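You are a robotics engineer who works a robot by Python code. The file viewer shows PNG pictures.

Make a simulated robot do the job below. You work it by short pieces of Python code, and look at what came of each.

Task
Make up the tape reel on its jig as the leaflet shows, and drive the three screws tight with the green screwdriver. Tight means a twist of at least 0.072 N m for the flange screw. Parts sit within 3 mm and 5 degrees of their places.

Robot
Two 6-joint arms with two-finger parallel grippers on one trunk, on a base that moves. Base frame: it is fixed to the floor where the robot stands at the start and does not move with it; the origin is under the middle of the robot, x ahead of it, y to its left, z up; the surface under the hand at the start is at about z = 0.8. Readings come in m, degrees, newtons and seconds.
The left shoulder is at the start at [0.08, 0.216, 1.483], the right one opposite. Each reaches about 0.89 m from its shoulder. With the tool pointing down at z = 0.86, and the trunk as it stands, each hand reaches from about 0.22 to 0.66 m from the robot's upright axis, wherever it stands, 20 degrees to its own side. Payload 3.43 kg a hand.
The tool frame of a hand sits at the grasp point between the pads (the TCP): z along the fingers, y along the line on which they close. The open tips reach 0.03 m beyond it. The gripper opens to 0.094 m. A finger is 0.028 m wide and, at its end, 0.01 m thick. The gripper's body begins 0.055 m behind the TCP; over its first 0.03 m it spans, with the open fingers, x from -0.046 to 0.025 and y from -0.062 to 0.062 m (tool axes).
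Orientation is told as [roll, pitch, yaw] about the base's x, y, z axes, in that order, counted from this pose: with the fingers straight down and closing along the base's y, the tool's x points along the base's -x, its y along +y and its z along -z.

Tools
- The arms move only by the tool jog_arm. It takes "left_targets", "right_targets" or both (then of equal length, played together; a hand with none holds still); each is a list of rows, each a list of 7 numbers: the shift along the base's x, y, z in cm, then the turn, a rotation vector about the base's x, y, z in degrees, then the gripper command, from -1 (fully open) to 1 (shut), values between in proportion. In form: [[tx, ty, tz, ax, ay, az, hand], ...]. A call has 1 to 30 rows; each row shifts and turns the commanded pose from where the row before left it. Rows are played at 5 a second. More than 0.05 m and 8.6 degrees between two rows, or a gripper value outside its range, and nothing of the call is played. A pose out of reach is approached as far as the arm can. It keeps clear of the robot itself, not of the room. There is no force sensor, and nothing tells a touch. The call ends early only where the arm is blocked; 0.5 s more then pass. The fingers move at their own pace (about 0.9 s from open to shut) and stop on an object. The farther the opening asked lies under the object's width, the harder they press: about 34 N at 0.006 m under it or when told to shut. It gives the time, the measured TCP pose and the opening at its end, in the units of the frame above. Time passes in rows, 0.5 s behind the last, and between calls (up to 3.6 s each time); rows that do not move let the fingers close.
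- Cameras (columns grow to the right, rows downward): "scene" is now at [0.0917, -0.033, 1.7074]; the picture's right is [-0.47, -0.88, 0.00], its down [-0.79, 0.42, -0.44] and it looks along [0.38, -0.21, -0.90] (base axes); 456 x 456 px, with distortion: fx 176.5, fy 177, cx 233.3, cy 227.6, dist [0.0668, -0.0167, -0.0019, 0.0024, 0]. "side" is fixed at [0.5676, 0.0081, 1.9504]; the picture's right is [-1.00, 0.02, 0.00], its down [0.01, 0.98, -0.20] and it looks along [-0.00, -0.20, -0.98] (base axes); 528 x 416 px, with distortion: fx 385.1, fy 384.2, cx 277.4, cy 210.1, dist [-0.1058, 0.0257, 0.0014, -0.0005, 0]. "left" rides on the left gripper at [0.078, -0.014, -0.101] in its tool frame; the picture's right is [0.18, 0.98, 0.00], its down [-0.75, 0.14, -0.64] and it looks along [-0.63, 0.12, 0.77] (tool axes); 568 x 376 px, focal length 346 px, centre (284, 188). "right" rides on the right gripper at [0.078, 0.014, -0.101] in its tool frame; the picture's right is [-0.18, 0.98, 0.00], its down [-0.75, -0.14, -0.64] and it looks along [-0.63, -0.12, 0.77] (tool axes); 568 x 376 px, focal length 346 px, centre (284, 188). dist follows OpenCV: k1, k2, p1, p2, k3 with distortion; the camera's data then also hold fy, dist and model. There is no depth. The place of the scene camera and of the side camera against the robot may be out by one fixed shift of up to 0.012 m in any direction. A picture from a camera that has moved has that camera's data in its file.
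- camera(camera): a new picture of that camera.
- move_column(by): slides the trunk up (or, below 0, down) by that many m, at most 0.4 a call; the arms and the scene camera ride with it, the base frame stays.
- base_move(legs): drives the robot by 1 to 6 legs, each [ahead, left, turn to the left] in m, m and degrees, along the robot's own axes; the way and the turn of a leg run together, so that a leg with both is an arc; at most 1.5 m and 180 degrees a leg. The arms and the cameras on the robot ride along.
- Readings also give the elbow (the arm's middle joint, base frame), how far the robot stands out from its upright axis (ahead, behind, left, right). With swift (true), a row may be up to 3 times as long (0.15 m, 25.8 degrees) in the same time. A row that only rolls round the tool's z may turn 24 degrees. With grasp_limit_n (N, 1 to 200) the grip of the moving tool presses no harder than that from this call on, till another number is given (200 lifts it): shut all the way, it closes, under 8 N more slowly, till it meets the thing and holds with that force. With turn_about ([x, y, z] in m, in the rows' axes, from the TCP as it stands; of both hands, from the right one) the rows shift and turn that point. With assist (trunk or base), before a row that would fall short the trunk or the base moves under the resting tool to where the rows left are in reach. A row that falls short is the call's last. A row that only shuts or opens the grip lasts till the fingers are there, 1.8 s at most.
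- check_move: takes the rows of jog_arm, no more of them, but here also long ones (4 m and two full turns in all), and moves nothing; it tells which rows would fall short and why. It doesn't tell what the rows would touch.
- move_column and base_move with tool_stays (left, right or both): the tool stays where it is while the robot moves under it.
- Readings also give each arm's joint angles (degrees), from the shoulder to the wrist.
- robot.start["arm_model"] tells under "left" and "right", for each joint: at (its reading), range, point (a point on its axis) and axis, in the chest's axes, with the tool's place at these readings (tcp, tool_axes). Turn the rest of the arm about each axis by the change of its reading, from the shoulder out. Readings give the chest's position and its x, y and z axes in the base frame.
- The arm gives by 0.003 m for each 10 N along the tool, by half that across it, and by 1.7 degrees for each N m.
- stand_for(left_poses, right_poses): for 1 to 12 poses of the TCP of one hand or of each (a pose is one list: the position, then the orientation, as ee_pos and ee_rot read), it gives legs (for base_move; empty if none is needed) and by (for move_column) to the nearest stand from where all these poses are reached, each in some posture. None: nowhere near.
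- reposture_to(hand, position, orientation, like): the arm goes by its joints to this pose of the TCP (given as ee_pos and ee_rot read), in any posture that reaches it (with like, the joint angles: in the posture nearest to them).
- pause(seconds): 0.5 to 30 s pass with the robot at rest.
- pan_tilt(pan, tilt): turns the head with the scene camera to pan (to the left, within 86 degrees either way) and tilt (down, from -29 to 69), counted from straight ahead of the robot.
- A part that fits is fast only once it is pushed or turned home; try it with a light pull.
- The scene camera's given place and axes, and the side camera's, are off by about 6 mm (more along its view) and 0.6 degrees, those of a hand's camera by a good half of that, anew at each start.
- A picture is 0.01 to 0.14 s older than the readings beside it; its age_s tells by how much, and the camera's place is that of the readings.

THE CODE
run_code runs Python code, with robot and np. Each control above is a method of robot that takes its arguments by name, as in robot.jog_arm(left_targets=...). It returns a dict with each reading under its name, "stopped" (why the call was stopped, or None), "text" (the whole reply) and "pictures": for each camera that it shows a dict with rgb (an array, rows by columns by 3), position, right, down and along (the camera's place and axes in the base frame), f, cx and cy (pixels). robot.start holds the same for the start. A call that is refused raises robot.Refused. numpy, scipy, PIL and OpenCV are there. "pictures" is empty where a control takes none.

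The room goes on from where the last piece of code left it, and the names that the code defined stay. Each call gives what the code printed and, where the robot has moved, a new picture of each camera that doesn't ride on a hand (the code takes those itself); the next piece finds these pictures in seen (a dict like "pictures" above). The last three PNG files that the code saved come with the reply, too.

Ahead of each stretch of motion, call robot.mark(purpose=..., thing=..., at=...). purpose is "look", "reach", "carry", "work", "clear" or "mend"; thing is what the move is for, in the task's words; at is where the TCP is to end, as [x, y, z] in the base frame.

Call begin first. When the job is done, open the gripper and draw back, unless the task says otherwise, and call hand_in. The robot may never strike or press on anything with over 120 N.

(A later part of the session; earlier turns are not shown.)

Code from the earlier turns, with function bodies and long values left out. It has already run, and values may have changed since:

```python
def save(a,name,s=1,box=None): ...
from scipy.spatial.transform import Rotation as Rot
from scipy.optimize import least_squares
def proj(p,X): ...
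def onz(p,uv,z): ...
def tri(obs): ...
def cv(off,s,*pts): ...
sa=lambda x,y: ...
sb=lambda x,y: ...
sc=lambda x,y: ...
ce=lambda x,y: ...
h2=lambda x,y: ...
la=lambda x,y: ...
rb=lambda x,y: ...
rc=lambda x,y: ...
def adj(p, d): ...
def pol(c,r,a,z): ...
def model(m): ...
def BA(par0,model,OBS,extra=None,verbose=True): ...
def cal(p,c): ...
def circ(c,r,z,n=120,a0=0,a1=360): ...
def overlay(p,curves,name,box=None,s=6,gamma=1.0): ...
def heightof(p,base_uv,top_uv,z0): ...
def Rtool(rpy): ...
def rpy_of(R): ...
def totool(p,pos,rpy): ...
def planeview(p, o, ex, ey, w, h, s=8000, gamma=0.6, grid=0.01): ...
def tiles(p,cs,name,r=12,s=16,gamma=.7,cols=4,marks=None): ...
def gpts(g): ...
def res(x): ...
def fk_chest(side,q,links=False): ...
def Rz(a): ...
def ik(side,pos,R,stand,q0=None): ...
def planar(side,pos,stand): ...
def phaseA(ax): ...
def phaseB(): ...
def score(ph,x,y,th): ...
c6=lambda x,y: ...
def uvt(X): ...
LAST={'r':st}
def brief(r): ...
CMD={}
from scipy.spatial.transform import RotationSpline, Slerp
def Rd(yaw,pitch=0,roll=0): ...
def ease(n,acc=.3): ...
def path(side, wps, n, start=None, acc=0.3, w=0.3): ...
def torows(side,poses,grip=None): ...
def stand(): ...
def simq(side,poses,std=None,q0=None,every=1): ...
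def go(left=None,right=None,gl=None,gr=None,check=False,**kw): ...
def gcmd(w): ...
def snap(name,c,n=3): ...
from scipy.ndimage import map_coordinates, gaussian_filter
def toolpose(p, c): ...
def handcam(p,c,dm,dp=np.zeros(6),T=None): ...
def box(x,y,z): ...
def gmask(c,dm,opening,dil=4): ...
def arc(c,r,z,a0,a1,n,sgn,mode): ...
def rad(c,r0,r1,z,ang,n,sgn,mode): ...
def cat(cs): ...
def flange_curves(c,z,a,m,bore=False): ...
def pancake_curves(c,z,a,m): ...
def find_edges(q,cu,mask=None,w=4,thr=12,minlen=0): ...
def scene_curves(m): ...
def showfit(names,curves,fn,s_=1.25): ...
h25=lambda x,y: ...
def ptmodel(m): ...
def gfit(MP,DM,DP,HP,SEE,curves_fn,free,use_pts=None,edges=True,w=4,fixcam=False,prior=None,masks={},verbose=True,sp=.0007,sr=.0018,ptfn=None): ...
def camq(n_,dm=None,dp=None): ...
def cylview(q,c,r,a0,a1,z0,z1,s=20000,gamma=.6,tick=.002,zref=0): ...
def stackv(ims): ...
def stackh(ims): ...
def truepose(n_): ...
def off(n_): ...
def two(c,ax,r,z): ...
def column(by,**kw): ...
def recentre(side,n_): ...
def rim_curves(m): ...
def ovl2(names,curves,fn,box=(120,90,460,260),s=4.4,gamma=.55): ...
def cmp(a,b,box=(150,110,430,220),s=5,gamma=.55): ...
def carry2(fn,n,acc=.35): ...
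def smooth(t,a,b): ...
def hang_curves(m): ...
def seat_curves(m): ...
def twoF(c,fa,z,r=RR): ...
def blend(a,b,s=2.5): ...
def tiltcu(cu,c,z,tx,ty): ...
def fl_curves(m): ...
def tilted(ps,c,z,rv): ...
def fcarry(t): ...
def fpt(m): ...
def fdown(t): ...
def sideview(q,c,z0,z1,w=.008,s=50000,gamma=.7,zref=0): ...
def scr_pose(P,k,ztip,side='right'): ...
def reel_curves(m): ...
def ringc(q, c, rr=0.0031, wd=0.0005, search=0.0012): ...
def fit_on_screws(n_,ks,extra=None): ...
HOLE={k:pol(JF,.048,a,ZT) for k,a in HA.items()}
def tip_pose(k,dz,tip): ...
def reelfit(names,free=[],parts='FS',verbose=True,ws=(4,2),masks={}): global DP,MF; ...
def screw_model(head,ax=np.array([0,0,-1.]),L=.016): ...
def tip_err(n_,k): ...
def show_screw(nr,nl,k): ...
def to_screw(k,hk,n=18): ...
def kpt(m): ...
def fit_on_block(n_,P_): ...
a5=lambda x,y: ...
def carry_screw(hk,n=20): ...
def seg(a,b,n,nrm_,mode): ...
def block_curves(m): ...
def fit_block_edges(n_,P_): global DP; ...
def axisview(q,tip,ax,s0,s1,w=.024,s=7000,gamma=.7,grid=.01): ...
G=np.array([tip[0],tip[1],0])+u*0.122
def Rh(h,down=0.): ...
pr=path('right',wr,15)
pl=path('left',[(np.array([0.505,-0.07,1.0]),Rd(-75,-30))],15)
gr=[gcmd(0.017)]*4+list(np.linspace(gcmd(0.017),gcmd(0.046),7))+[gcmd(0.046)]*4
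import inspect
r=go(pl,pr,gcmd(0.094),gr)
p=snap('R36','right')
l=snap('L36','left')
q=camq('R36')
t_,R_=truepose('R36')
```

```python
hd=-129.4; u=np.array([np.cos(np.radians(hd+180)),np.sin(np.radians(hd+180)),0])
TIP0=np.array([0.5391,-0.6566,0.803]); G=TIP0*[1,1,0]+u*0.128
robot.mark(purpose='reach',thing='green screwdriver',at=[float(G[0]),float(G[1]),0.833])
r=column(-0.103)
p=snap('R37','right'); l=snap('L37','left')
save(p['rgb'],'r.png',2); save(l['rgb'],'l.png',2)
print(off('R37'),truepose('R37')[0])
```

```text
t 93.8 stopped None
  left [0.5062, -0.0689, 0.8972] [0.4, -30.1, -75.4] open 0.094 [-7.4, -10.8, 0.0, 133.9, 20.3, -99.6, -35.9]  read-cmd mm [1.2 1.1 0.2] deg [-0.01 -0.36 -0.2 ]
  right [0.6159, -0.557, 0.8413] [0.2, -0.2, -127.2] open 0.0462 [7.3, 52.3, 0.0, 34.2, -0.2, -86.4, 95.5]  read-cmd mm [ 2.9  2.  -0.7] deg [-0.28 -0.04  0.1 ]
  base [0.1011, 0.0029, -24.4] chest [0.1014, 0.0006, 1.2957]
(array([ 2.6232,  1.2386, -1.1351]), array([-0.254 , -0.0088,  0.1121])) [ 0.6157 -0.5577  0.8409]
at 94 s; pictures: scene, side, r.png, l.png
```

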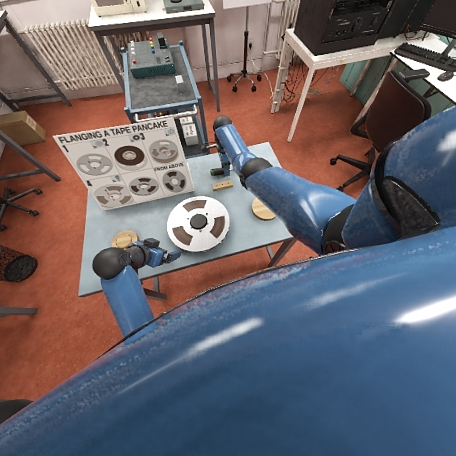

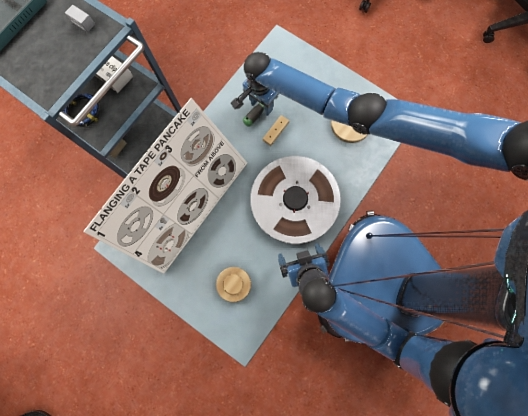

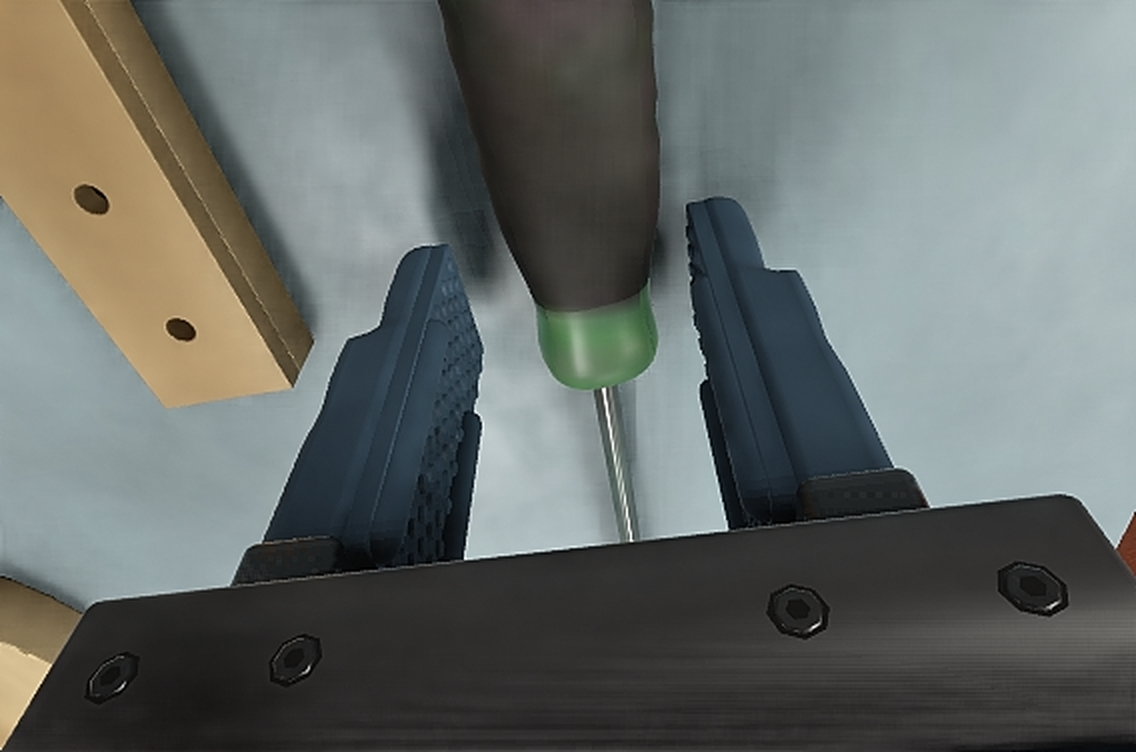

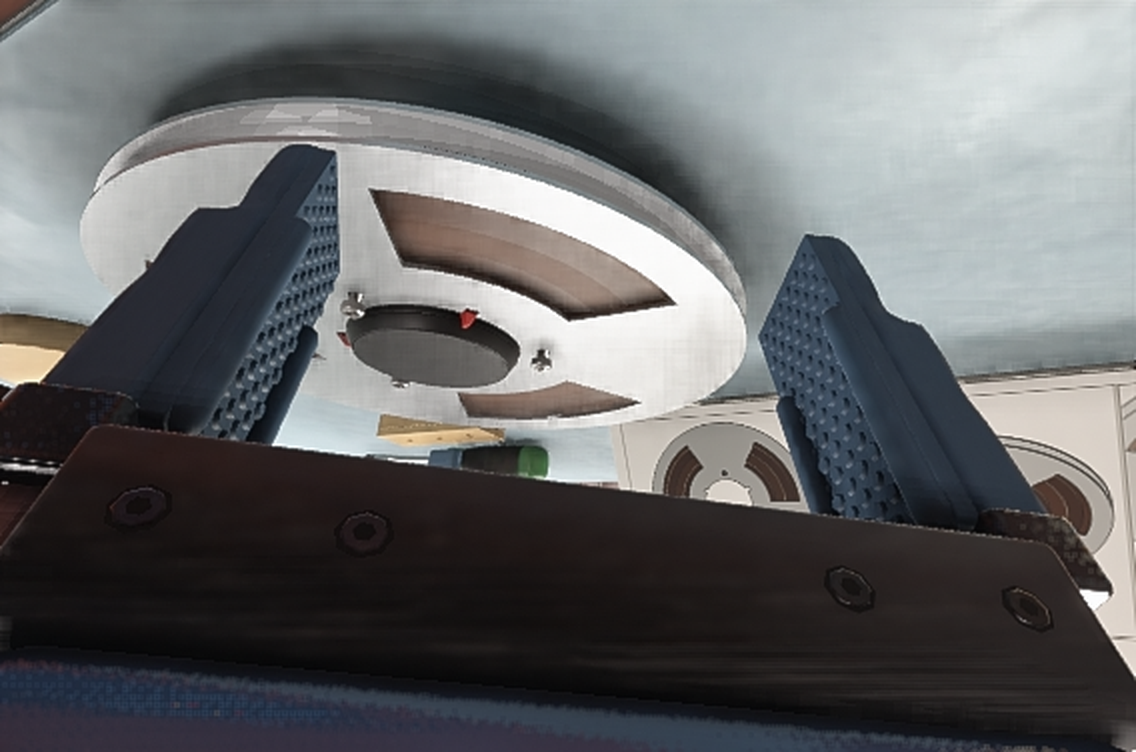

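```python
def sil(q,tip,a,ss,rr,w=.004,thr=6):
    # a: unit vector tip->handle. returns for each s the lateral places of both outlines (m), e = lateral direction
    out=[]; img=gaussian_filter(q['rgb'].astype(float),(.6,.6,0))
    for s,r0 in zip(ss,rr):
        c=tip+a*s; v=q['position']-c; e=np.cross(a,v); e/=np.linalg.norm(e); row=[s]
        for sg in(-1,1):
            t=np.arange(-min(w,r0*.6),w,.00005)+r0; pr=0
            for ds in(-.001,0,.001):
                uv=proj(q,c+a*ds+sg*t[:,None]*e)-.5
                pr=pr+np.stack([map_coordinates(img[...,k],[uv[:,1],uv[:,0]],order=1,cval=np.nan) for k in range(3)],-1)/3
            g=np.linalg.norm(np.gradient(gaussian_filter(pr,(4,0)),axis=0),axis=1)
            if np.isnan(g).any(): row.append(np.nan); continue
            k=np.argmax(g); m=(g>g[k]*.6)&(np.abs(t-t[k])<.0008); row.append(sg*(t[m]*g[m]).sum()/g[m].sum())
        out.append(row)
    return np.array(out)
PS=np.array([0,.003,.008,.102,.104,.108,.113,.122,.130,.140,.150,.160,.19,.197,.203]); PR=np.array([.0005,.002,.0025,.0025,.009,.0118,.0125,.012,.0128,.0143,.0153,.0158,.0158,.014,.008])
a0=u*np.cos(.085)+[0,0,np.sin(.085)]
for n_ in('R36','R37'):
    ss=np.r_[np.arange(.01,.1,.01),np.arange(.106,.20,.004)]
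    o=sil(camq(n_),TIP0,a0,ss,np.interp(ss,PS,PR))
    print(n_); print(np.c_[o[:,0]*1000,(o[:,1]+o[:,2])*500,(o[:,2]-o[:,1])*500].round(2))
X,e=tri([(camq('R36'),(296.3,92.5)),(camq('R37'),(303,194))]); print(X,e,(X-TIP0)@a0)
X,e=tri([(camq('R36'),(309.8,193.8)),(camq('L36'),(192,180.6))]); print(X,e)
```

```text
R36
[[ 10.     0.56   2.89]
 [ 20.     0.55   3.19]
 [ 30.    -0.27   2.49]
 [ 40.    -0.32   2.3 ]
 [ 50.    -0.48   2.33]
 [ 60.    -0.38   2.4 ]
 [ 70.    -0.56   2.4 ]
 [ 80.     0.24   1.65]
 [ 90.    -0.63   2.32]
 [106.     0.13  12.  ]
 [110.     0.19  13.02]
 [114.    -0.08  13.02]
 [118.     0.12  12.8 ]
 [122.     1.67  13.7 ]
 [126.     1.78  13.96]
 [130.     0.05  12.81]
 [134.     0.07  13.47]
 [138.     0.04  14.21]
 [142.    -0.08  14.85]
 [146.    -0.18  15.4 ]
 [150.    -0.21  15.7 ]
 [154.    -0.14  15.91]
 [158.      nan    nan]
 [162.      nan    nan]
 [166.      nan    nan]
 [170.      nan    nan]
 [174.      nan    nan]
 [178.      nan    nan]
 [182.      nan    nan]
 [186.      nan    nan]
 [190.      nan    nan]
 [194.      nan    nan]
 [198.      nan    nan]]
R37
[[ 10.     0.04   5.31]
 [ 20.     0.35   4.86]
 [ 30.    -0.24   3.06]
 [ 40.     0.76   2.17]
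 [ 50.     0.6    2.09]
 [ 60.     0.66   2.2 ]
 [ 70.     1.66   3.18]
 [ 80.     1.94   3.48]
 [ 90.     2.19   3.84]
 [106.    -0.58  12.59]
 [110.    -0.61  13.07]
 [114.    -0.8   12.9 ]
 [118.    -0.83  12.37]
 [122.    -0.85  11.79]
 [126.    -0.87  12.13]
 [130.     0.99  14.59]
 [134.     0.38  14.78]
 [138.    -0.54  14.64]
 [142.    -0.66  15.16]
 [146.    -0.67  15.55]
 [150.    -0.67  15.7 ]
 [154.    -0.66  15.96]
 [158.    -0.64  15.71]
 [162.    -0.76  15.76]
 [166.    -0.66  15.87]
 [170.    -0.8   15.9 ]
 [174.    -0.85  16.05]
 [178.      nan    nan]
 [182.      nan    nan]
 [186.      nan    nan]
 [190.      nan    nan]
 [194.      nan    nan]
 [198.      nan    nan]]
[ 0.6064 -0.575   0.8233] [array([-0.3,  0. ]), array([ 0.5, -0. ])] 0.10707020156043821
[ 0.5402 -0.6554  0.8062] [array([-0.1,  0.3]), array([ 0.1, -0.1])]
at 94 s; pictures: none, as the robot has not moved
```

```python
Gt=np.array([0.6211,-0.5557,0.8334]); o_,_=off('R37')
tgt=Gt-o_/1000
pr=path('right',[(tgt,Rd(hd))],3); pr+= [pr[-1]]*1
print(simq('right',pr).round(1))
robot.mark(purpose='reach',thing='green screwdriver',at=[float(v) for v in Gt])
r=go(right=pr+[pr[-1]],gr=[gcmd(.046),gcmd(.044),gcmd(.041),gcmd(.038),1.0],grasp_limit_n=30)
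p=snap('R38','right'); save(p['rgb'],'r.png',2)
print(off('R38'),truepose('R38')[0])
```

```text
[[  7.5  52.5   0.   33.4   0.  -85.9  96.    0.   29.1]
 [  7.3  53.4   0.   31.    0.  -84.4  97.    0.   29. ]
 [  7.2  54.2   0.   29.    0.  -83.2  97.8   0.   27. ]
 [  7.2  54.2   0.   29.    0.  -83.2  97.8   0.   27. ]
 [  7.2  54.2   0.   29.    0.  -83.2  97.8   0.   27. ]]
t 95.8 stopped None
  left [0.5063, -0.0689, 0.8967] [0.4, -30.1, -75.4] open 0.094 [-7.4, -10.8, 0.0, 133.9, 20.3, -99.5, -35.9]  read-cmd mm [ 1.3  1.1 -0.3] deg [-0.01 -0.36 -0.2 ]
  right [0.6207, -0.5566, 0.8328] [0.1, 0.2, -129.3] open 0.0306 [7.0, 55.2, 0.0, 27.0, 0.2, -82.0, 97.9]  read-cmd mm [ 2.2  0.3 -1.7] deg [ 0.09 -0.2   0.1 ]
  base [0.1011, 0.0029, -24.4] chest [0.1016, 0.0005, 1.2956]
(array([ 2.8477,  0.1425, -1.6711]), array([ 0.0767, -0.1936,  0.0386])) [ 0.6213 -0.5568  0.8329]
at 96 s; pictures: scene, side, r.png
```

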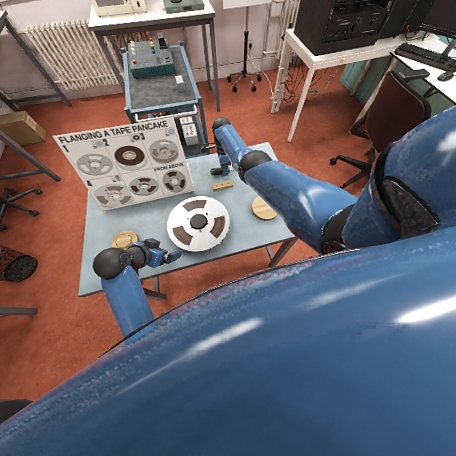

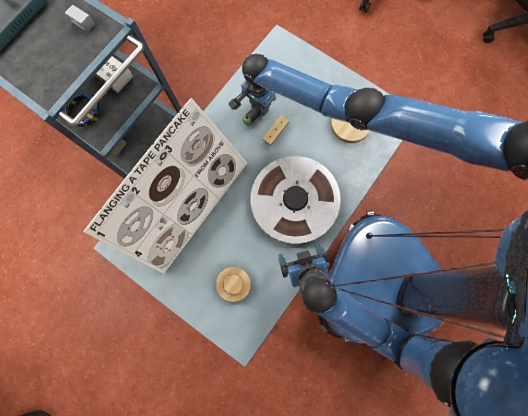

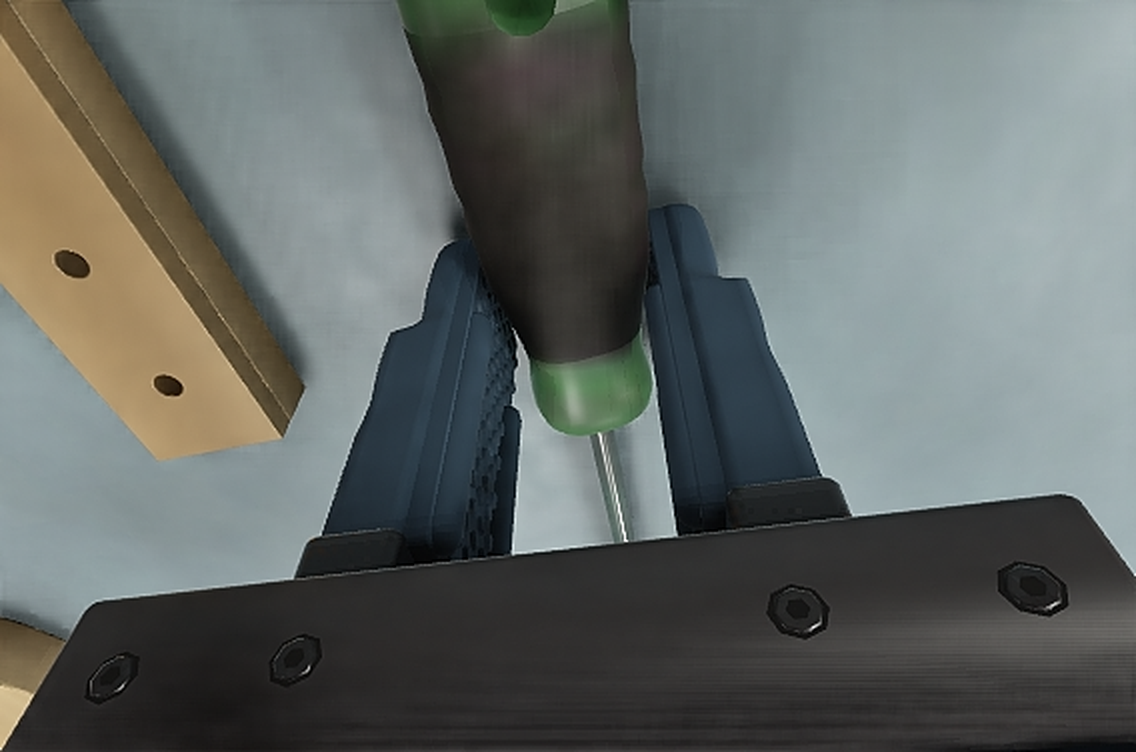

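```python
PICK=dict(cmd=CMD['right'],true=truepose('R38'),chest=LAST['r']['chest position'][2])
robot.mark(purpose='carry',thing='green screwdriver',at=[0.621,-0.557,1.041])
r=column(0.208)
p=snap('R39','right'); l=snap('L39','left'); s_=snap('S39','scene'); d_=snap('D39','side')
save(p['rgb'],'r.png',2); save(l['rgb'],'l.png',2)
print(r['trunk travel left (down, up)'])
```

```text
t 99.0 stopped None
  left [0.5075, -0.0691, 1.1037] [0.4, -30.1, -75.4] open 0.094 [-7.3, -10.8, 0.0, 133.8, 20.3, -99.5, -36.0]  read-cmd mm [ 2.5  0.9 -1.3] deg [-0.01 -0.36 -0.2 ]
  right [0.6228, -0.5553, 1.0397] [0.0, 0.2, -129.3] open 0.0306 [7.0, 55.3, 0.0, 26.7, 0.2, -81.9, 97.9]  read-cmd mm [ 4.3  1.6 -2.8] deg [ 0.15 -0.13  0.1 ]
  base [0.1011, 0.0029, -24.4] chest [0.1015, 0.0004, 1.5014]
[-0.834, 0.006]
at 99 s; pictures: scene, side, r.png, l.png
```

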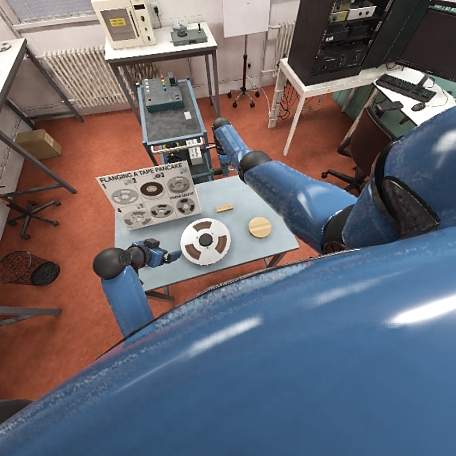

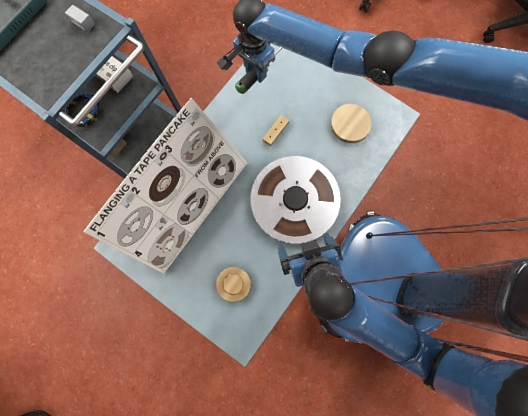

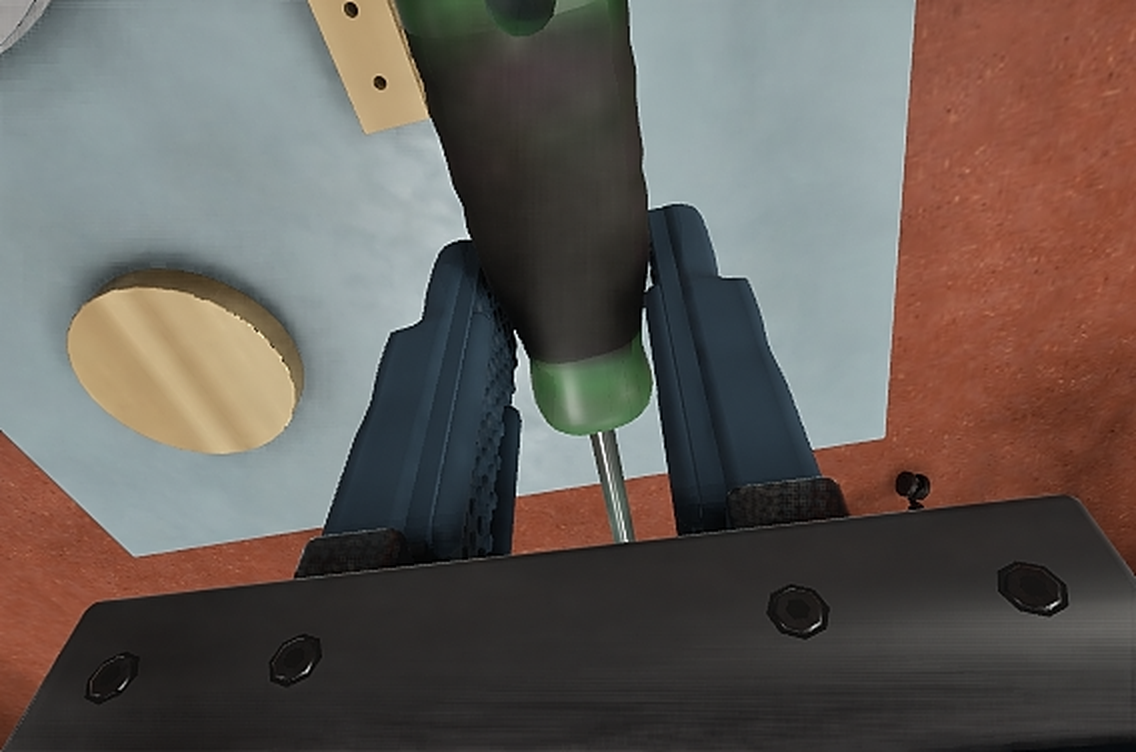

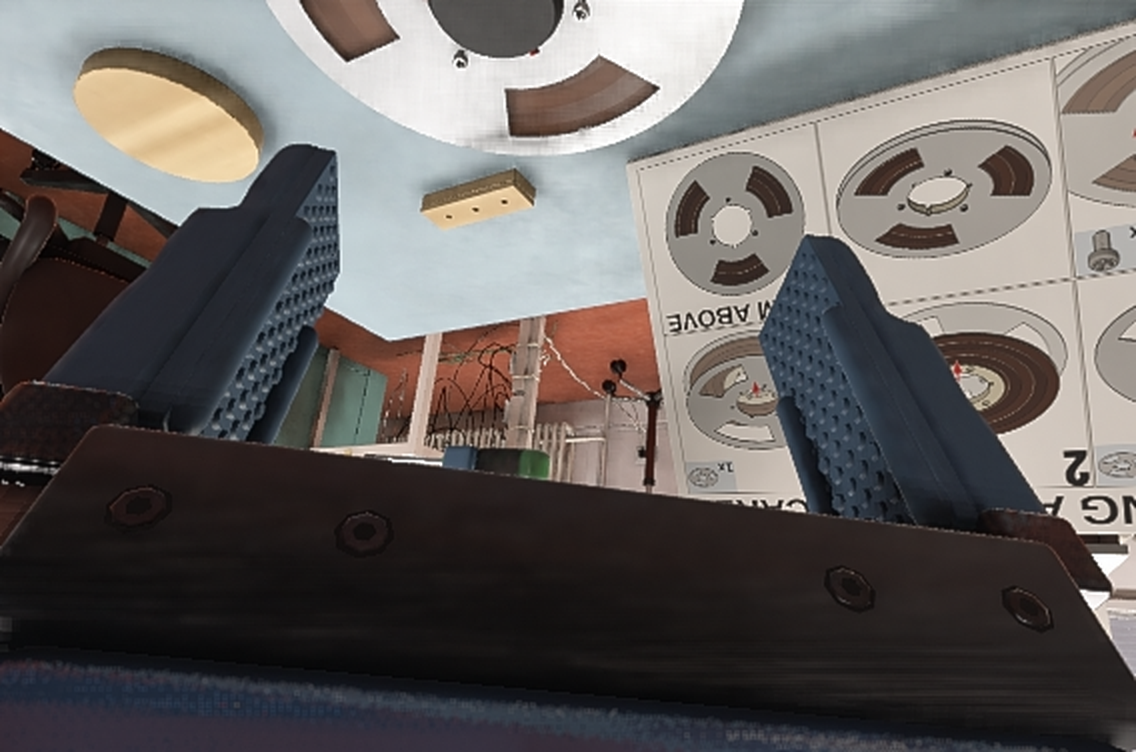

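```python
HH=47.; SG=0.130; ZG=0.019; TL=4.9
RH=Rh(HH,TL); PSd=np.array([HOLE['C'][0],HOLE['C'][1]-.0005,0.998]); TH=PSd-RH[:,2]*ZG
print(RH@np.array([np.cos(np.radians(TL)),0,-np.sin(np.radians(TL))]),TH)
p0,R0=CMD['right']
pr=path('right',[(np.array([0.555,-0.425,1.025]),Slerp([0,1],Rot.from_matrix([R0,RH]))(.55).as_matrix()),(TH,RH)],17)
YL=HH-90; dl=np.array([np.cos(np.radians(YL)),np.sin(np.radians(YL)),0])
PL=PSd+[0,0,0.050]; PL0=PL-dl*0.045+[0,0,0.008]
pl=path('left',[(np.array([0.480,-0.19,1.075]),Rd(-55,-11)),(PL0,Rd(YL))],17)
gl=np.linspace(-1,gcmd(.052),17)
print(simq('right',pr,every=3).round(1)); print(simq('left',pl,every=3).round(1))
tt=np.array([p+R@np.array([-SG*np.cos(np.radians(TL)),0,ZG+SG*np.sin(np.radians(TL))]) for p,R in pr]); print(tt.round(3)[::2])
go(pl,pr,gl,1.0,check=True)
```

```text
[0. 0. 1.] [ 0.4971 -0.3116  0.9996]
[[  7.4  52.4   0.   33.    1.  -85.2  97.6   0.   29.8]
 [  9.7  40.1   0.   54.6  14.2 -92.7  96.7   0.   22.3]
 [ 13.3  27.6   0.   69.6  33.9 -93.7  96.2   0.   21.3]
 [ 16.1  17.1   0.   75.7  53.1 -90.3  92.4   0.   24.7]
 [ 17.1   8.6   0.   74.5  71.9 -86.8  83.5   0.   28.2]
 [ 16.1   4.6   0.   69.6  85.  -86.1  74.5   0.   28.9]
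 [ 16.    4.3   0.   69.1  86.  -86.1  73.7   0.   28.9]]
[[  -8.4  -10.6    0.   134.    19.6  -99.9  -34.3    0.    13. ]
 [ -17.6   -7.4    0.   131.2   11.9 -101.3  -22.9    0.    13.7]
 [ -28.    -0.8    0.   123.9    3.5 -105.5   -8.4    0.     9.5]
 [ -34.4    7.2    0.   113.3   -0.7 -109.4    3.3    0.     5.6]
 [ -37.7   15.7    0.   100.2   -1.  -111.4   13.6    0.     3.6]
 [ -39.1   21.8    0.    89.8   -0.1 -111.3   20.1    0.     3.7]
 [ -39.2   22.3    0.    89.     0.  -111.3   20.6    0.     3.7]]
[[ 0.535 -0.654  1.01 ]
 [ 0.528 -0.628  0.991]
 [ 0.52  -0.583  0.962]
 [ 0.515 -0.531  0.934]
 [ 0.512 -0.476  0.91 ]
 [ 0.511 -0.419  0.891]
 [ 0.51  -0.361  0.877]
 [ 0.51  -0.315  0.87 ]
 [ 0.51  -0.298  0.868]]
left_targets 17 max step cm 1.55 deg 3.39
right_targets 17 max step cm 2.11 deg 6.58
every row is in reach
at 99 s; pictures: scene, side
```

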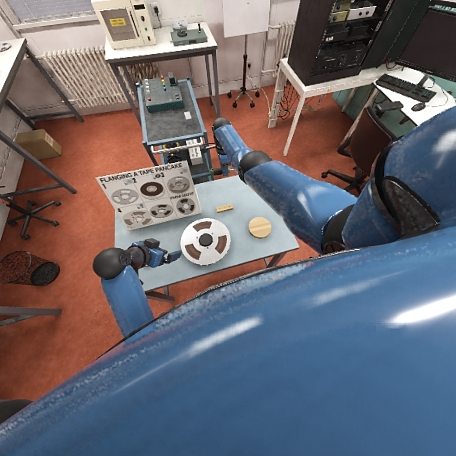

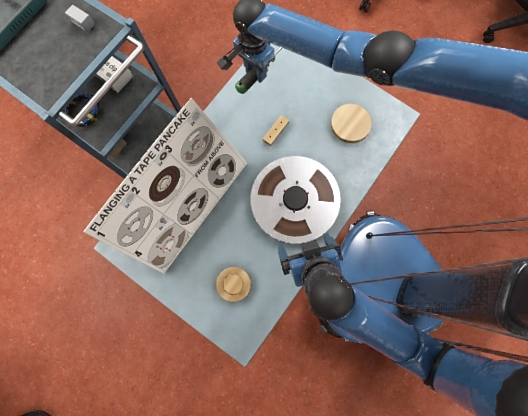

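```python
robot.mark(purpose='carry',thing='green screwdriver',at=[float(v) for v in TH])
r=go(pl,pr,gl,1.0)
p=snap('R40','right'); l=snap('L40','left'); s_=snap('S40','scene'); d_=snap('D40','side')
save(p['rgb'],'r.png',2); save(l['rgb'],'l.png',2); save(s_['rgb'],'s.png',6,(150,170,290,290))
print(off('R40'),off('L40'))
```

```text
t 102.8 stopped None
  left [0.4789, -0.2674, 1.0543] [-0.1, 0.0, -43.1] open 0.0522 [-38.9, 22.2, 0.0, 88.8, 0.1, -110.9, 20.2]  read-cmd mm [ 1.8 -0.4 -1.7] deg [-0.07  0.07 -0.1 ]
  right [0.5013, -0.3108, 0.9968] [-3.5, 85.1, -136.4] open 0.0306 [15.5, 5.1, 0.0, 67.4, 86.2, -85.7, 73.1]  read-cmd mm [ 4.2  0.8 -2.8] deg [0.21 0.21 0.09]
  base [0.1011, 0.0029, -24.4] chest [0.1012, 0.0004, 1.5014]
(array([ 4.6544,  0.0049, -3.4154]), array([0.2501, 0.1985, 0.158 ])) (array([ 1.7362, -0.2545, -1.5737]), array([-0.0444,  0.0696, -0.1012]))
at 103 s; pictures: scene, side, r.png, l.png, s.png
```

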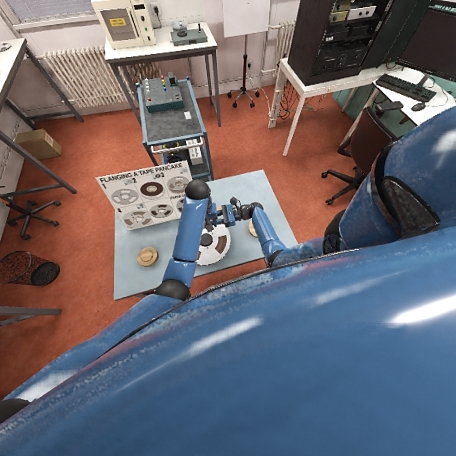

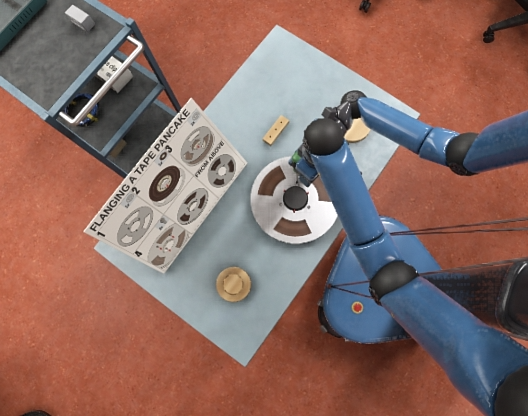

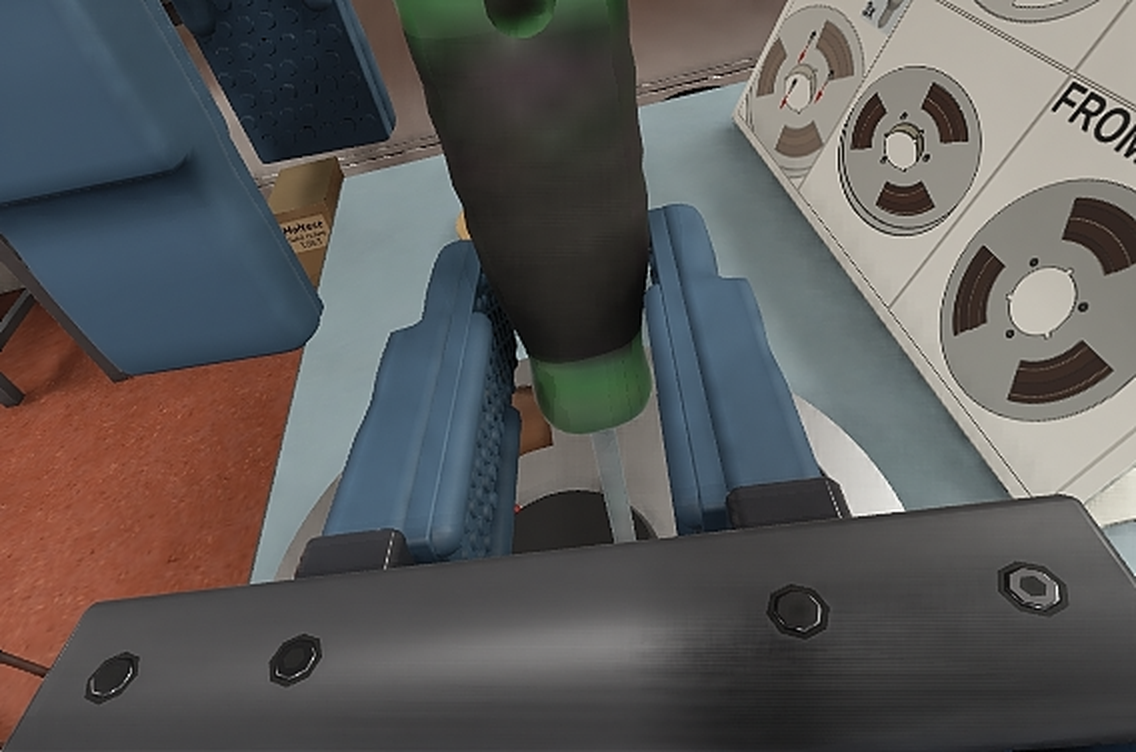

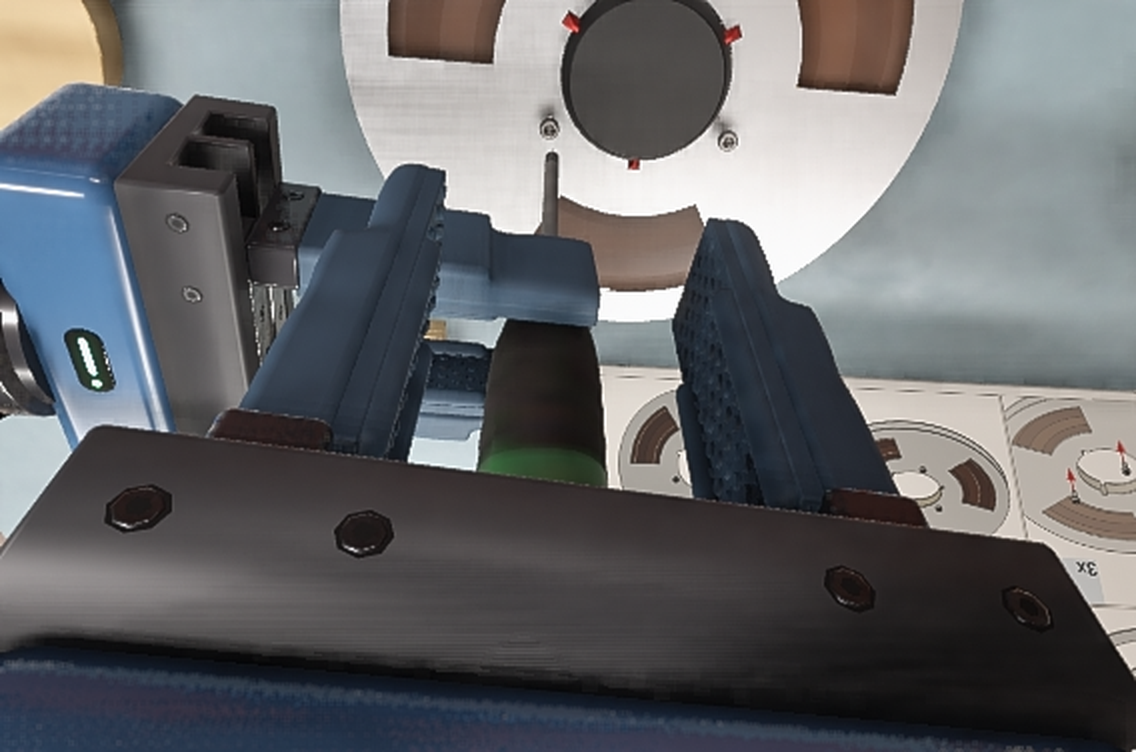

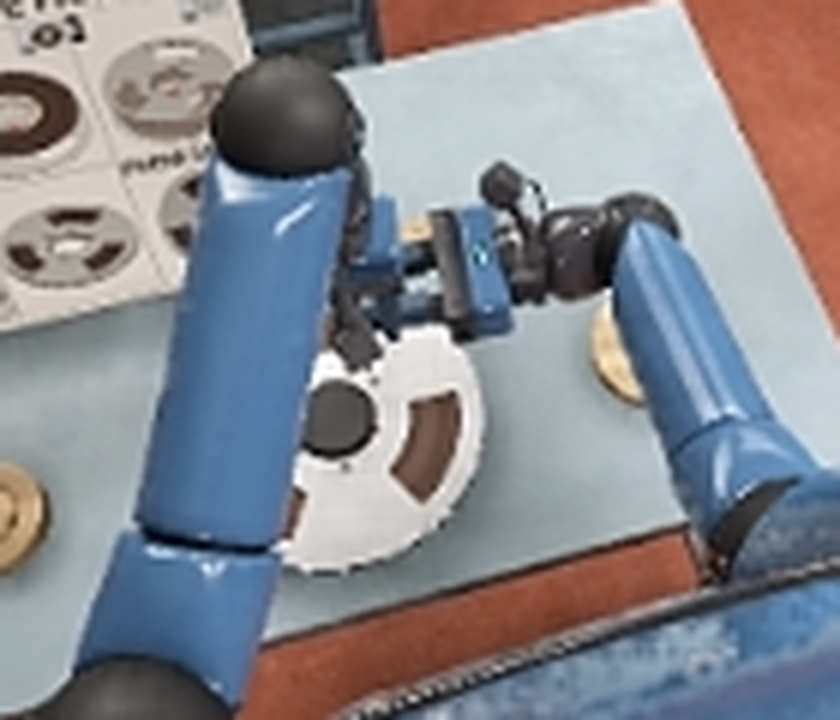

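```python
PS=np.array([0,.003,.008,.102,.104,.106,.110,.114,.118,.122,.126,.130,.134,.138,.142,.146,.150,.154,.19,.197,.203])
PR=np.array([.0005,.002,.0024,.0024,.010,.0123,.0130,.0129,.0124,.0118,.0121,.0128,.0136,.0144,.0150,.0155,.0157,.0159,.0159,.014,.008])
def axfit(obs,tip,a,iters=3,w=.003,verbose=True,tol=.0007):
    tip=tip.copy(); a=a.copy()
    for it in range(iters):
        b1=np.cross(a,[0,1,0]); b1/=np.linalg.norm(b1); b2=np.cross(a,b1); A=[];y=[];lab=[]
        for n_,ss in obs:
            q=camq(n_); ss=np.array(ss); rr=np.interp(ss,PS,PR); o=sil(q,tip,a,ss,rr,w=w)
            for (s,l_,r_),r0 in zip(o,rr):
                if not np.isfinite(l_+r_) or abs((r_-l_)/2-r0)>tol: continue
                e=np.cross(a,q['position']-tip-a*s); e/=np.linalg.norm(e)
                A.append([e@b1,e@b2,s*e@b1,s*e@b2]); y.append((l_+r_)/2); lab.append((n_,s,(r_-l_)/2-r0))
        A=np.array(A);y=np.array(y)
        x=least_squares(lambda x:np.r_[(A@x-y)/.0002,x/[.02,.02,.2,.2]],np.zeros(4),loss='soft_l1').x
        tip=tip+x[0]*b1+x[1]*b2; a=a+x[2]*b1+x[3]*b2; a/=np.linalg.norm(a); w=max(w*.6,.0015)
    if verbose:
        res=A@x-y
        for n_,_ in obs: print(n_,' '.join(f'{s*1000:.0f}:{r*1000:.2f}/{dr*1000:.1f}' for (m,s,dr),r in zip(lab,res) if m==n_))
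    return tip,a
def sdcurves(q,tip,a):
    ss=np.arange(0,.2031,.002); c=tip+ss[:,None]*a; e=np.cross(a,q['position']-c); e/=np.linalg.norm(e,axis=1)[:,None]; r=np.interp(ss,PS,PR)[:,None]
    return [c+e*r,c-e*r,tip[None]]
t_,R_=truepose('R40'); a_t=np.array([np.cos(np.radians(TL)),0,-np.sin(np.radians(TL))])
a1=R_@a_t; tip1=t_+R_[:,2]*ZG-a1*SG
print(tip1,a1)
try:
    m_=reelfit(['L40'],parts='F',ws=(5,3,2))
except Exception as e: print(e)
tip2,a2=axfit([('R40',np.r_[np.arange(.05,.09,.005),np.arange(.106,.121,.002),np.arange(.146,.186,.003)]),('L40',np.r_[np.arange(.006,.07,.005),np.arange(.15,.19,.004)])],tip1,a1)
print(tip2,a2)
for n_,fn,bx,s in(('R40','r.png',(150,0,400,290),3.5),('L40','l.png',(190,50,370,250),5)):
    q=camq(n_); overlay(q,sdcurves(q,tip2,a2),fn,bx,s,.7)
```

```text
[ 0.5141 -0.2971  0.8646] [ 0.0035 -0.0044  1.    ]
L40F:81/0.18  

L40 [0.13 0.18 0.53] [0.03 0.01 0.09]
R40 50:0.03/0.7 60:0.08/0.7 65:0.18/0.5 70:0.06/0.7 75:0.05/0.7 80:0.09/0.4 85:0.01/0.4 106:-0.09/0.4 108:-0.40/0.4 110:-0.48/0.0 112:-0.52/0.1 114:-0.54/0.1 116:0.11/-0.5 118:0.08/-0.3 120:0.00/-0.1 146:-0.09/0.5 149:-0.06/0.3 152:-0.01/0.4 155:0.03/0.2 158:-0.01/-0.0 161:0.00/0.3 164:0.05/0.3 167:0.04/0.2 170:0.05/0.2 173:0.05/0.5 176:0.07/0.4 179:0.04/0.2 182:0.05/0.3
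L40 6:0.03/0.5 11:-0.08/0.5 16:-0.02/0.5 21:-0.07/0.5 26:-0.05/0.4 31:0.02/0.4 36:0.06/0.3 41:0.06/0.4 46:0.00/0.5 51:0.04/0.5 56:0.04/0.6 66:0.07/0.6 150:-0.13/-0.1 154:-0.68/0.0 158:-0.03/-0.3 162:0.07/-0.5 166:-0.04/-0.5 170:0.04/-0.3 174:0.03/-0.5 178:0.06/-0.5 182:0.09/-0.4 186:0.25/0.7 190:-0.27/0.5
[ 0.5124 -0.2969  0.8646] [ 0.0186 -0.0049  0.9998]
at 103 s; pictures: r.png, l.png
```

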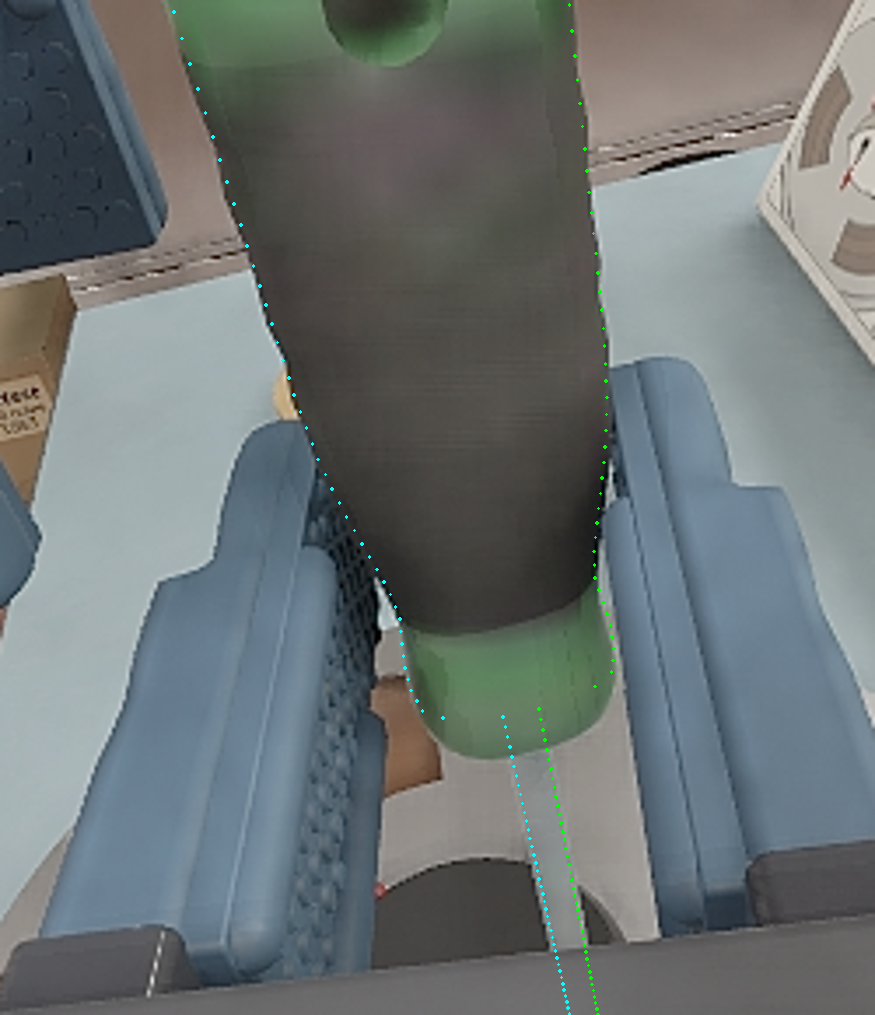

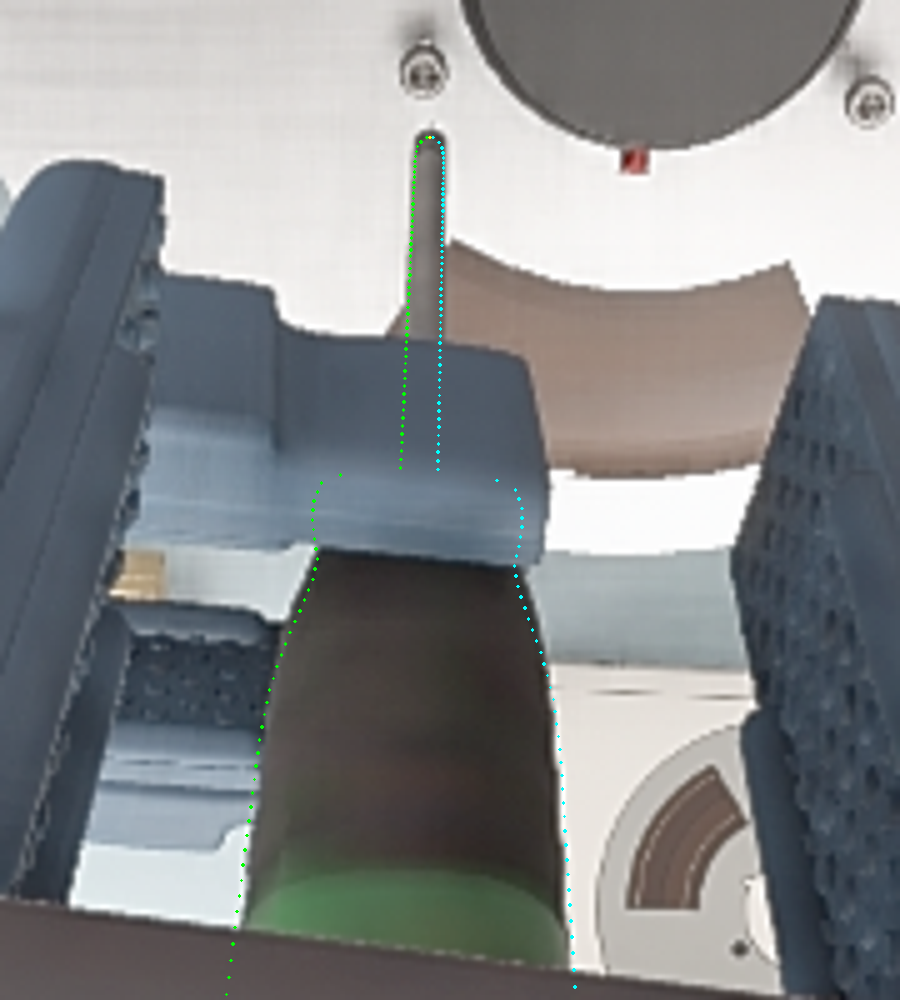

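```python
PR[2:4]=.0029; PR[1]=.0024
def Ralign(a,yaw):
    v=np.cross([0,0,1.],a); n=np.linalg.norm(v)
    return (Rot.from_rotvec(v/n*np.arcsin(n)).as_matrix() if n>1e-9 else np.eye(3))@Rd(yaw)
SL=0.179; o_,ro_=off('L40'); print(o_,ro_)
PLt=tip2+a2*SL; RLt=Rot.from_rotvec(-np.radians(ro_)).as_matrix()@Ralign(a2,YL)
pl=path('left',[(PLt-o_/1000,RLt)],6)
gl=[gcmd(.052)]*3+[gcmd(.049),gcmd(.045),gcmd(.042)]
robot.mark(purpose='reach',thing='green screwdriver',at=[float(v) for v in PLt])
r=go(left=pl,gl=gl)
p=snap('R41','right'); l=snap('L41','left')
save(p['rgb'],'r.png',2); save(l['rgb'],'l.png',2)
print(off('R41'),off('L41'))
```

```text
[ 1.8709 -0.0697 -1.0457] [-0.0178  0.076  -0.0097]
t 104.4 stopped None
  left [0.5152, -0.2969, 1.0436] [-0.4, 0.9, -43.2] open 0.0422 [-36.5, 29.5, 0.0, 74.9, 0.8, -105.1, 17.9]  read-cmd mm [ 1.3  0.8 -1. ] deg [ 0.02 -0.06 -0.21]
  right [0.5011, -0.3107, 0.9968] [-3.6, 85.1, -136.4] open 0.0306 [15.5, 5.1, 0.0, 67.5, 86.2, -85.7, 73.2]  read-cmd mm [ 4.   0.9 -2.8] deg [0.22 0.22 0.19]
  base [0.1011, 0.0029, -24.4] chest [0.1012, 0.0003, 1.5014]
(array([ 4.4569,  0.1743, -3.377 ]), array([0.2452, 0.2164, 0.2075])) (array([ 1.5849,  0.549 , -0.9992]), array([-0.0316,  0.0183, -0.1626]))
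at 104 s; pictures: scene, side, r.png, l.png
```

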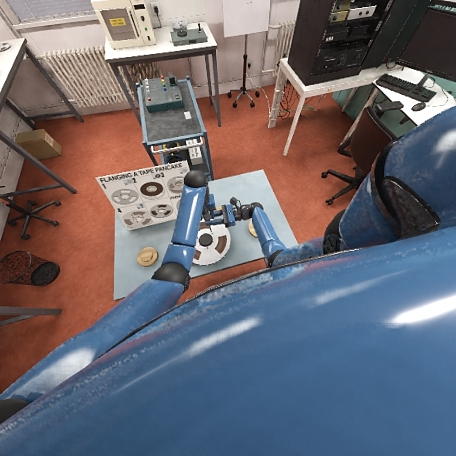

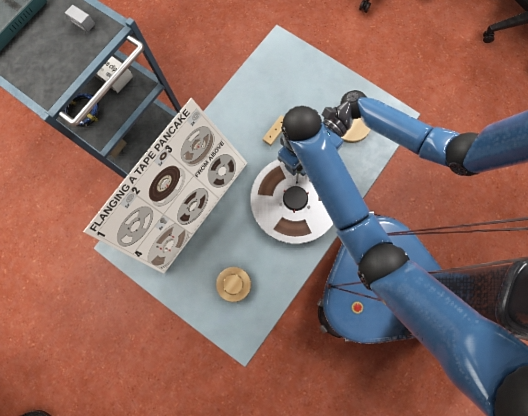

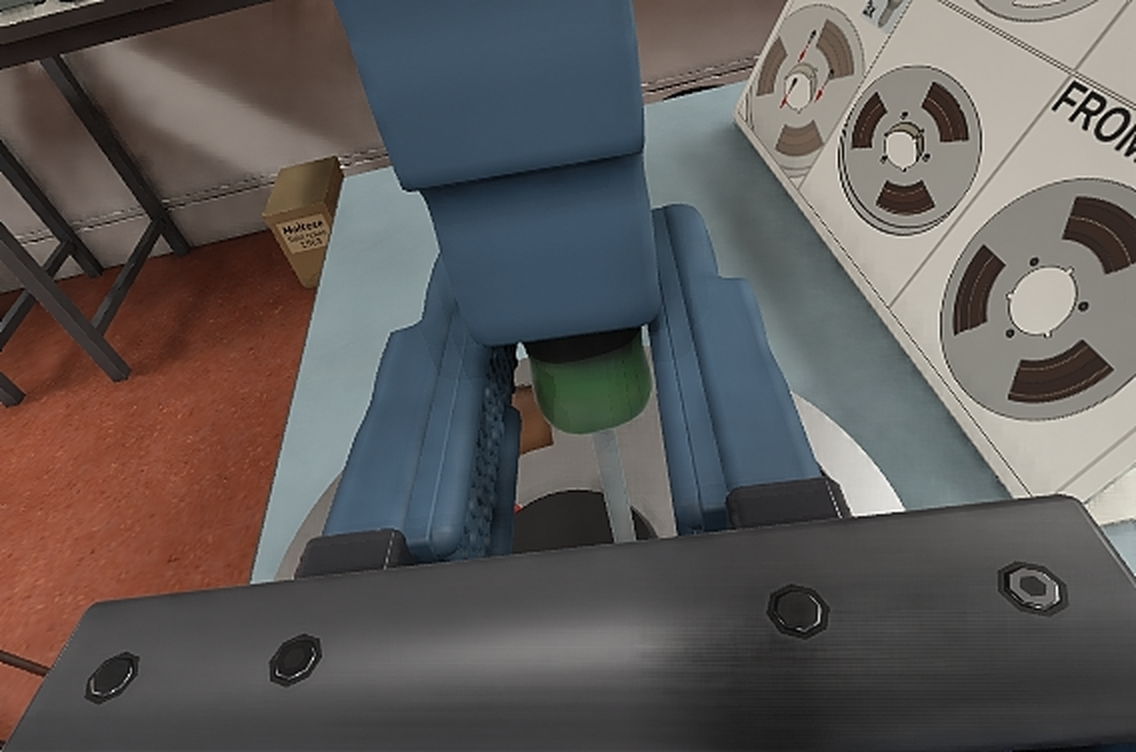

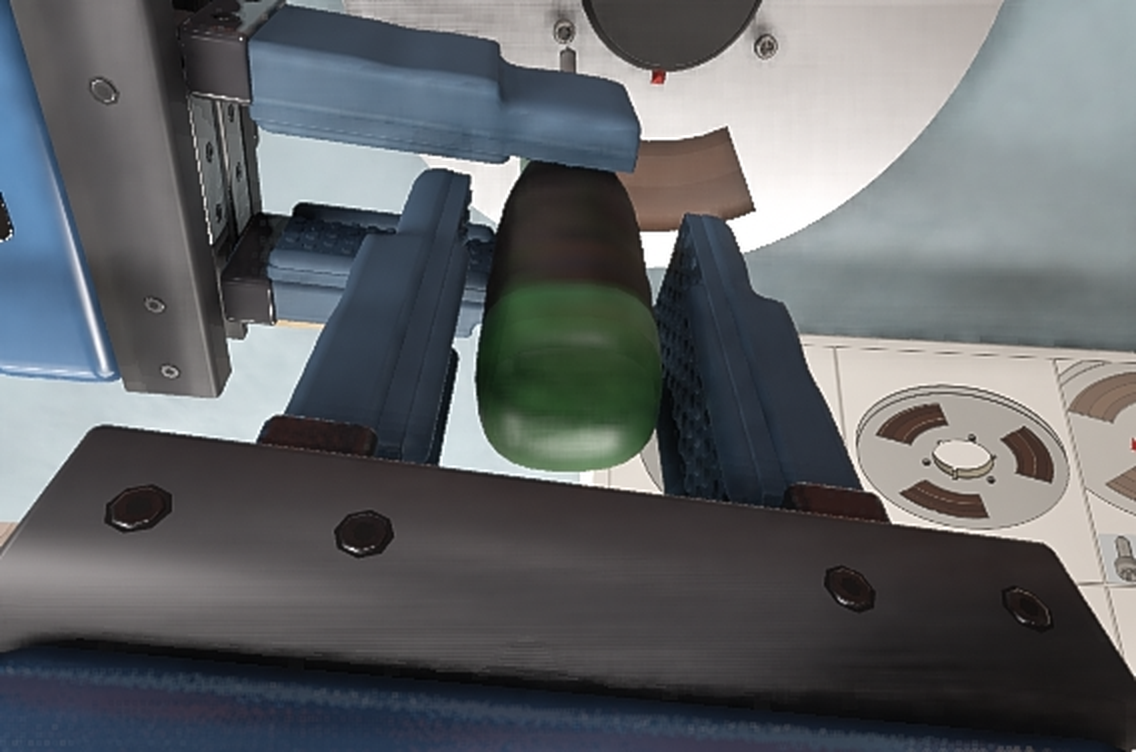

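```python
tl,Rl=truepose('L41')
def boxedges(t,R,xs,ys,zs,n=12):
    P=[]
    for x in xs:
        for y in ys: P+=[[x,y,z] for z in np.linspace(*zs,n)]
    for z in zs:
        for y in ys: P+=[[x,y,z] for x in np.linspace(*xs,n)]
    return t+np.array(P)@R.T
h=.0422/2
q=camq('R41'); overlay(q,[boxedges(tl,Rl,(-.014,.014),(-h-.0125,),(0.0,.03)),boxedges(tl,Rl,(-.014,.014),(-h-.015,),(-.03,0.0))]+sdcurves(q,tip2,a2),'r.png',(150,0,400,290),3.5,.7)
q=camq('L41'); overlay(q,sdcurves(q,tip2,a2),'l.png',(190,0,370,250),4,.7)
for s in(0,.15,.179,.2): print(s,(Rl.T@(tip2+a2*s-tl)*1000).round(2))
o=sil(camq('L41'),tip2,a2,np.r_[.006,.01,.014,np.arange(.15,.2,.004)],np.interp(np.r_[.006,.01,.014,np.arange(.15,.2,.004)],PS,PR),w=.002); print(np.c_[o[:,0]*1000,(o[:,1]+o[:,2])*500,(o[:,2]-o[:,1])*500].round(2))
# left finger's side outlines seen by the right camera: plane view of the finger's back
a=planeview(camq('R41'),tl+Rl@[0,-h-.011,.01],-Rl[:,0],Rl[:,2],.025,.03,12000,.7,grid=.007); save(a,'f.png')
```

```text
0 [ -0.48  -0.36 179.04]
0.15 [-0.61 -0.27 29.04]
0.179 [-0.63 -0.26  0.04]
0.2 [ -0.65  -0.24 -20.96]
[[  6.    -0.29   2.97]
 [ 10.    -0.31   2.93]
 [ 14.    -0.31   2.9 ]
 [150.    -0.52  16.12]
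 [154.    -0.56  16.11]
 [158.    -0.43  16.4 ]
 [162.    -0.56  16.49]
 [166.    -0.58  16.34]
 [170.    -0.24  15.89]
 [174.    -0.65  16.28]
 [178.    -0.68  16.3 ]
 [182.    -0.7   16.28]
 [186.    -0.65  16.05]
 [190.    -0.65  15.83]
 [194.    -0.66  15.21]
 [198.    -0.25  14.08]]
at 104 s; pictures: r.png, l.png, f.png
```

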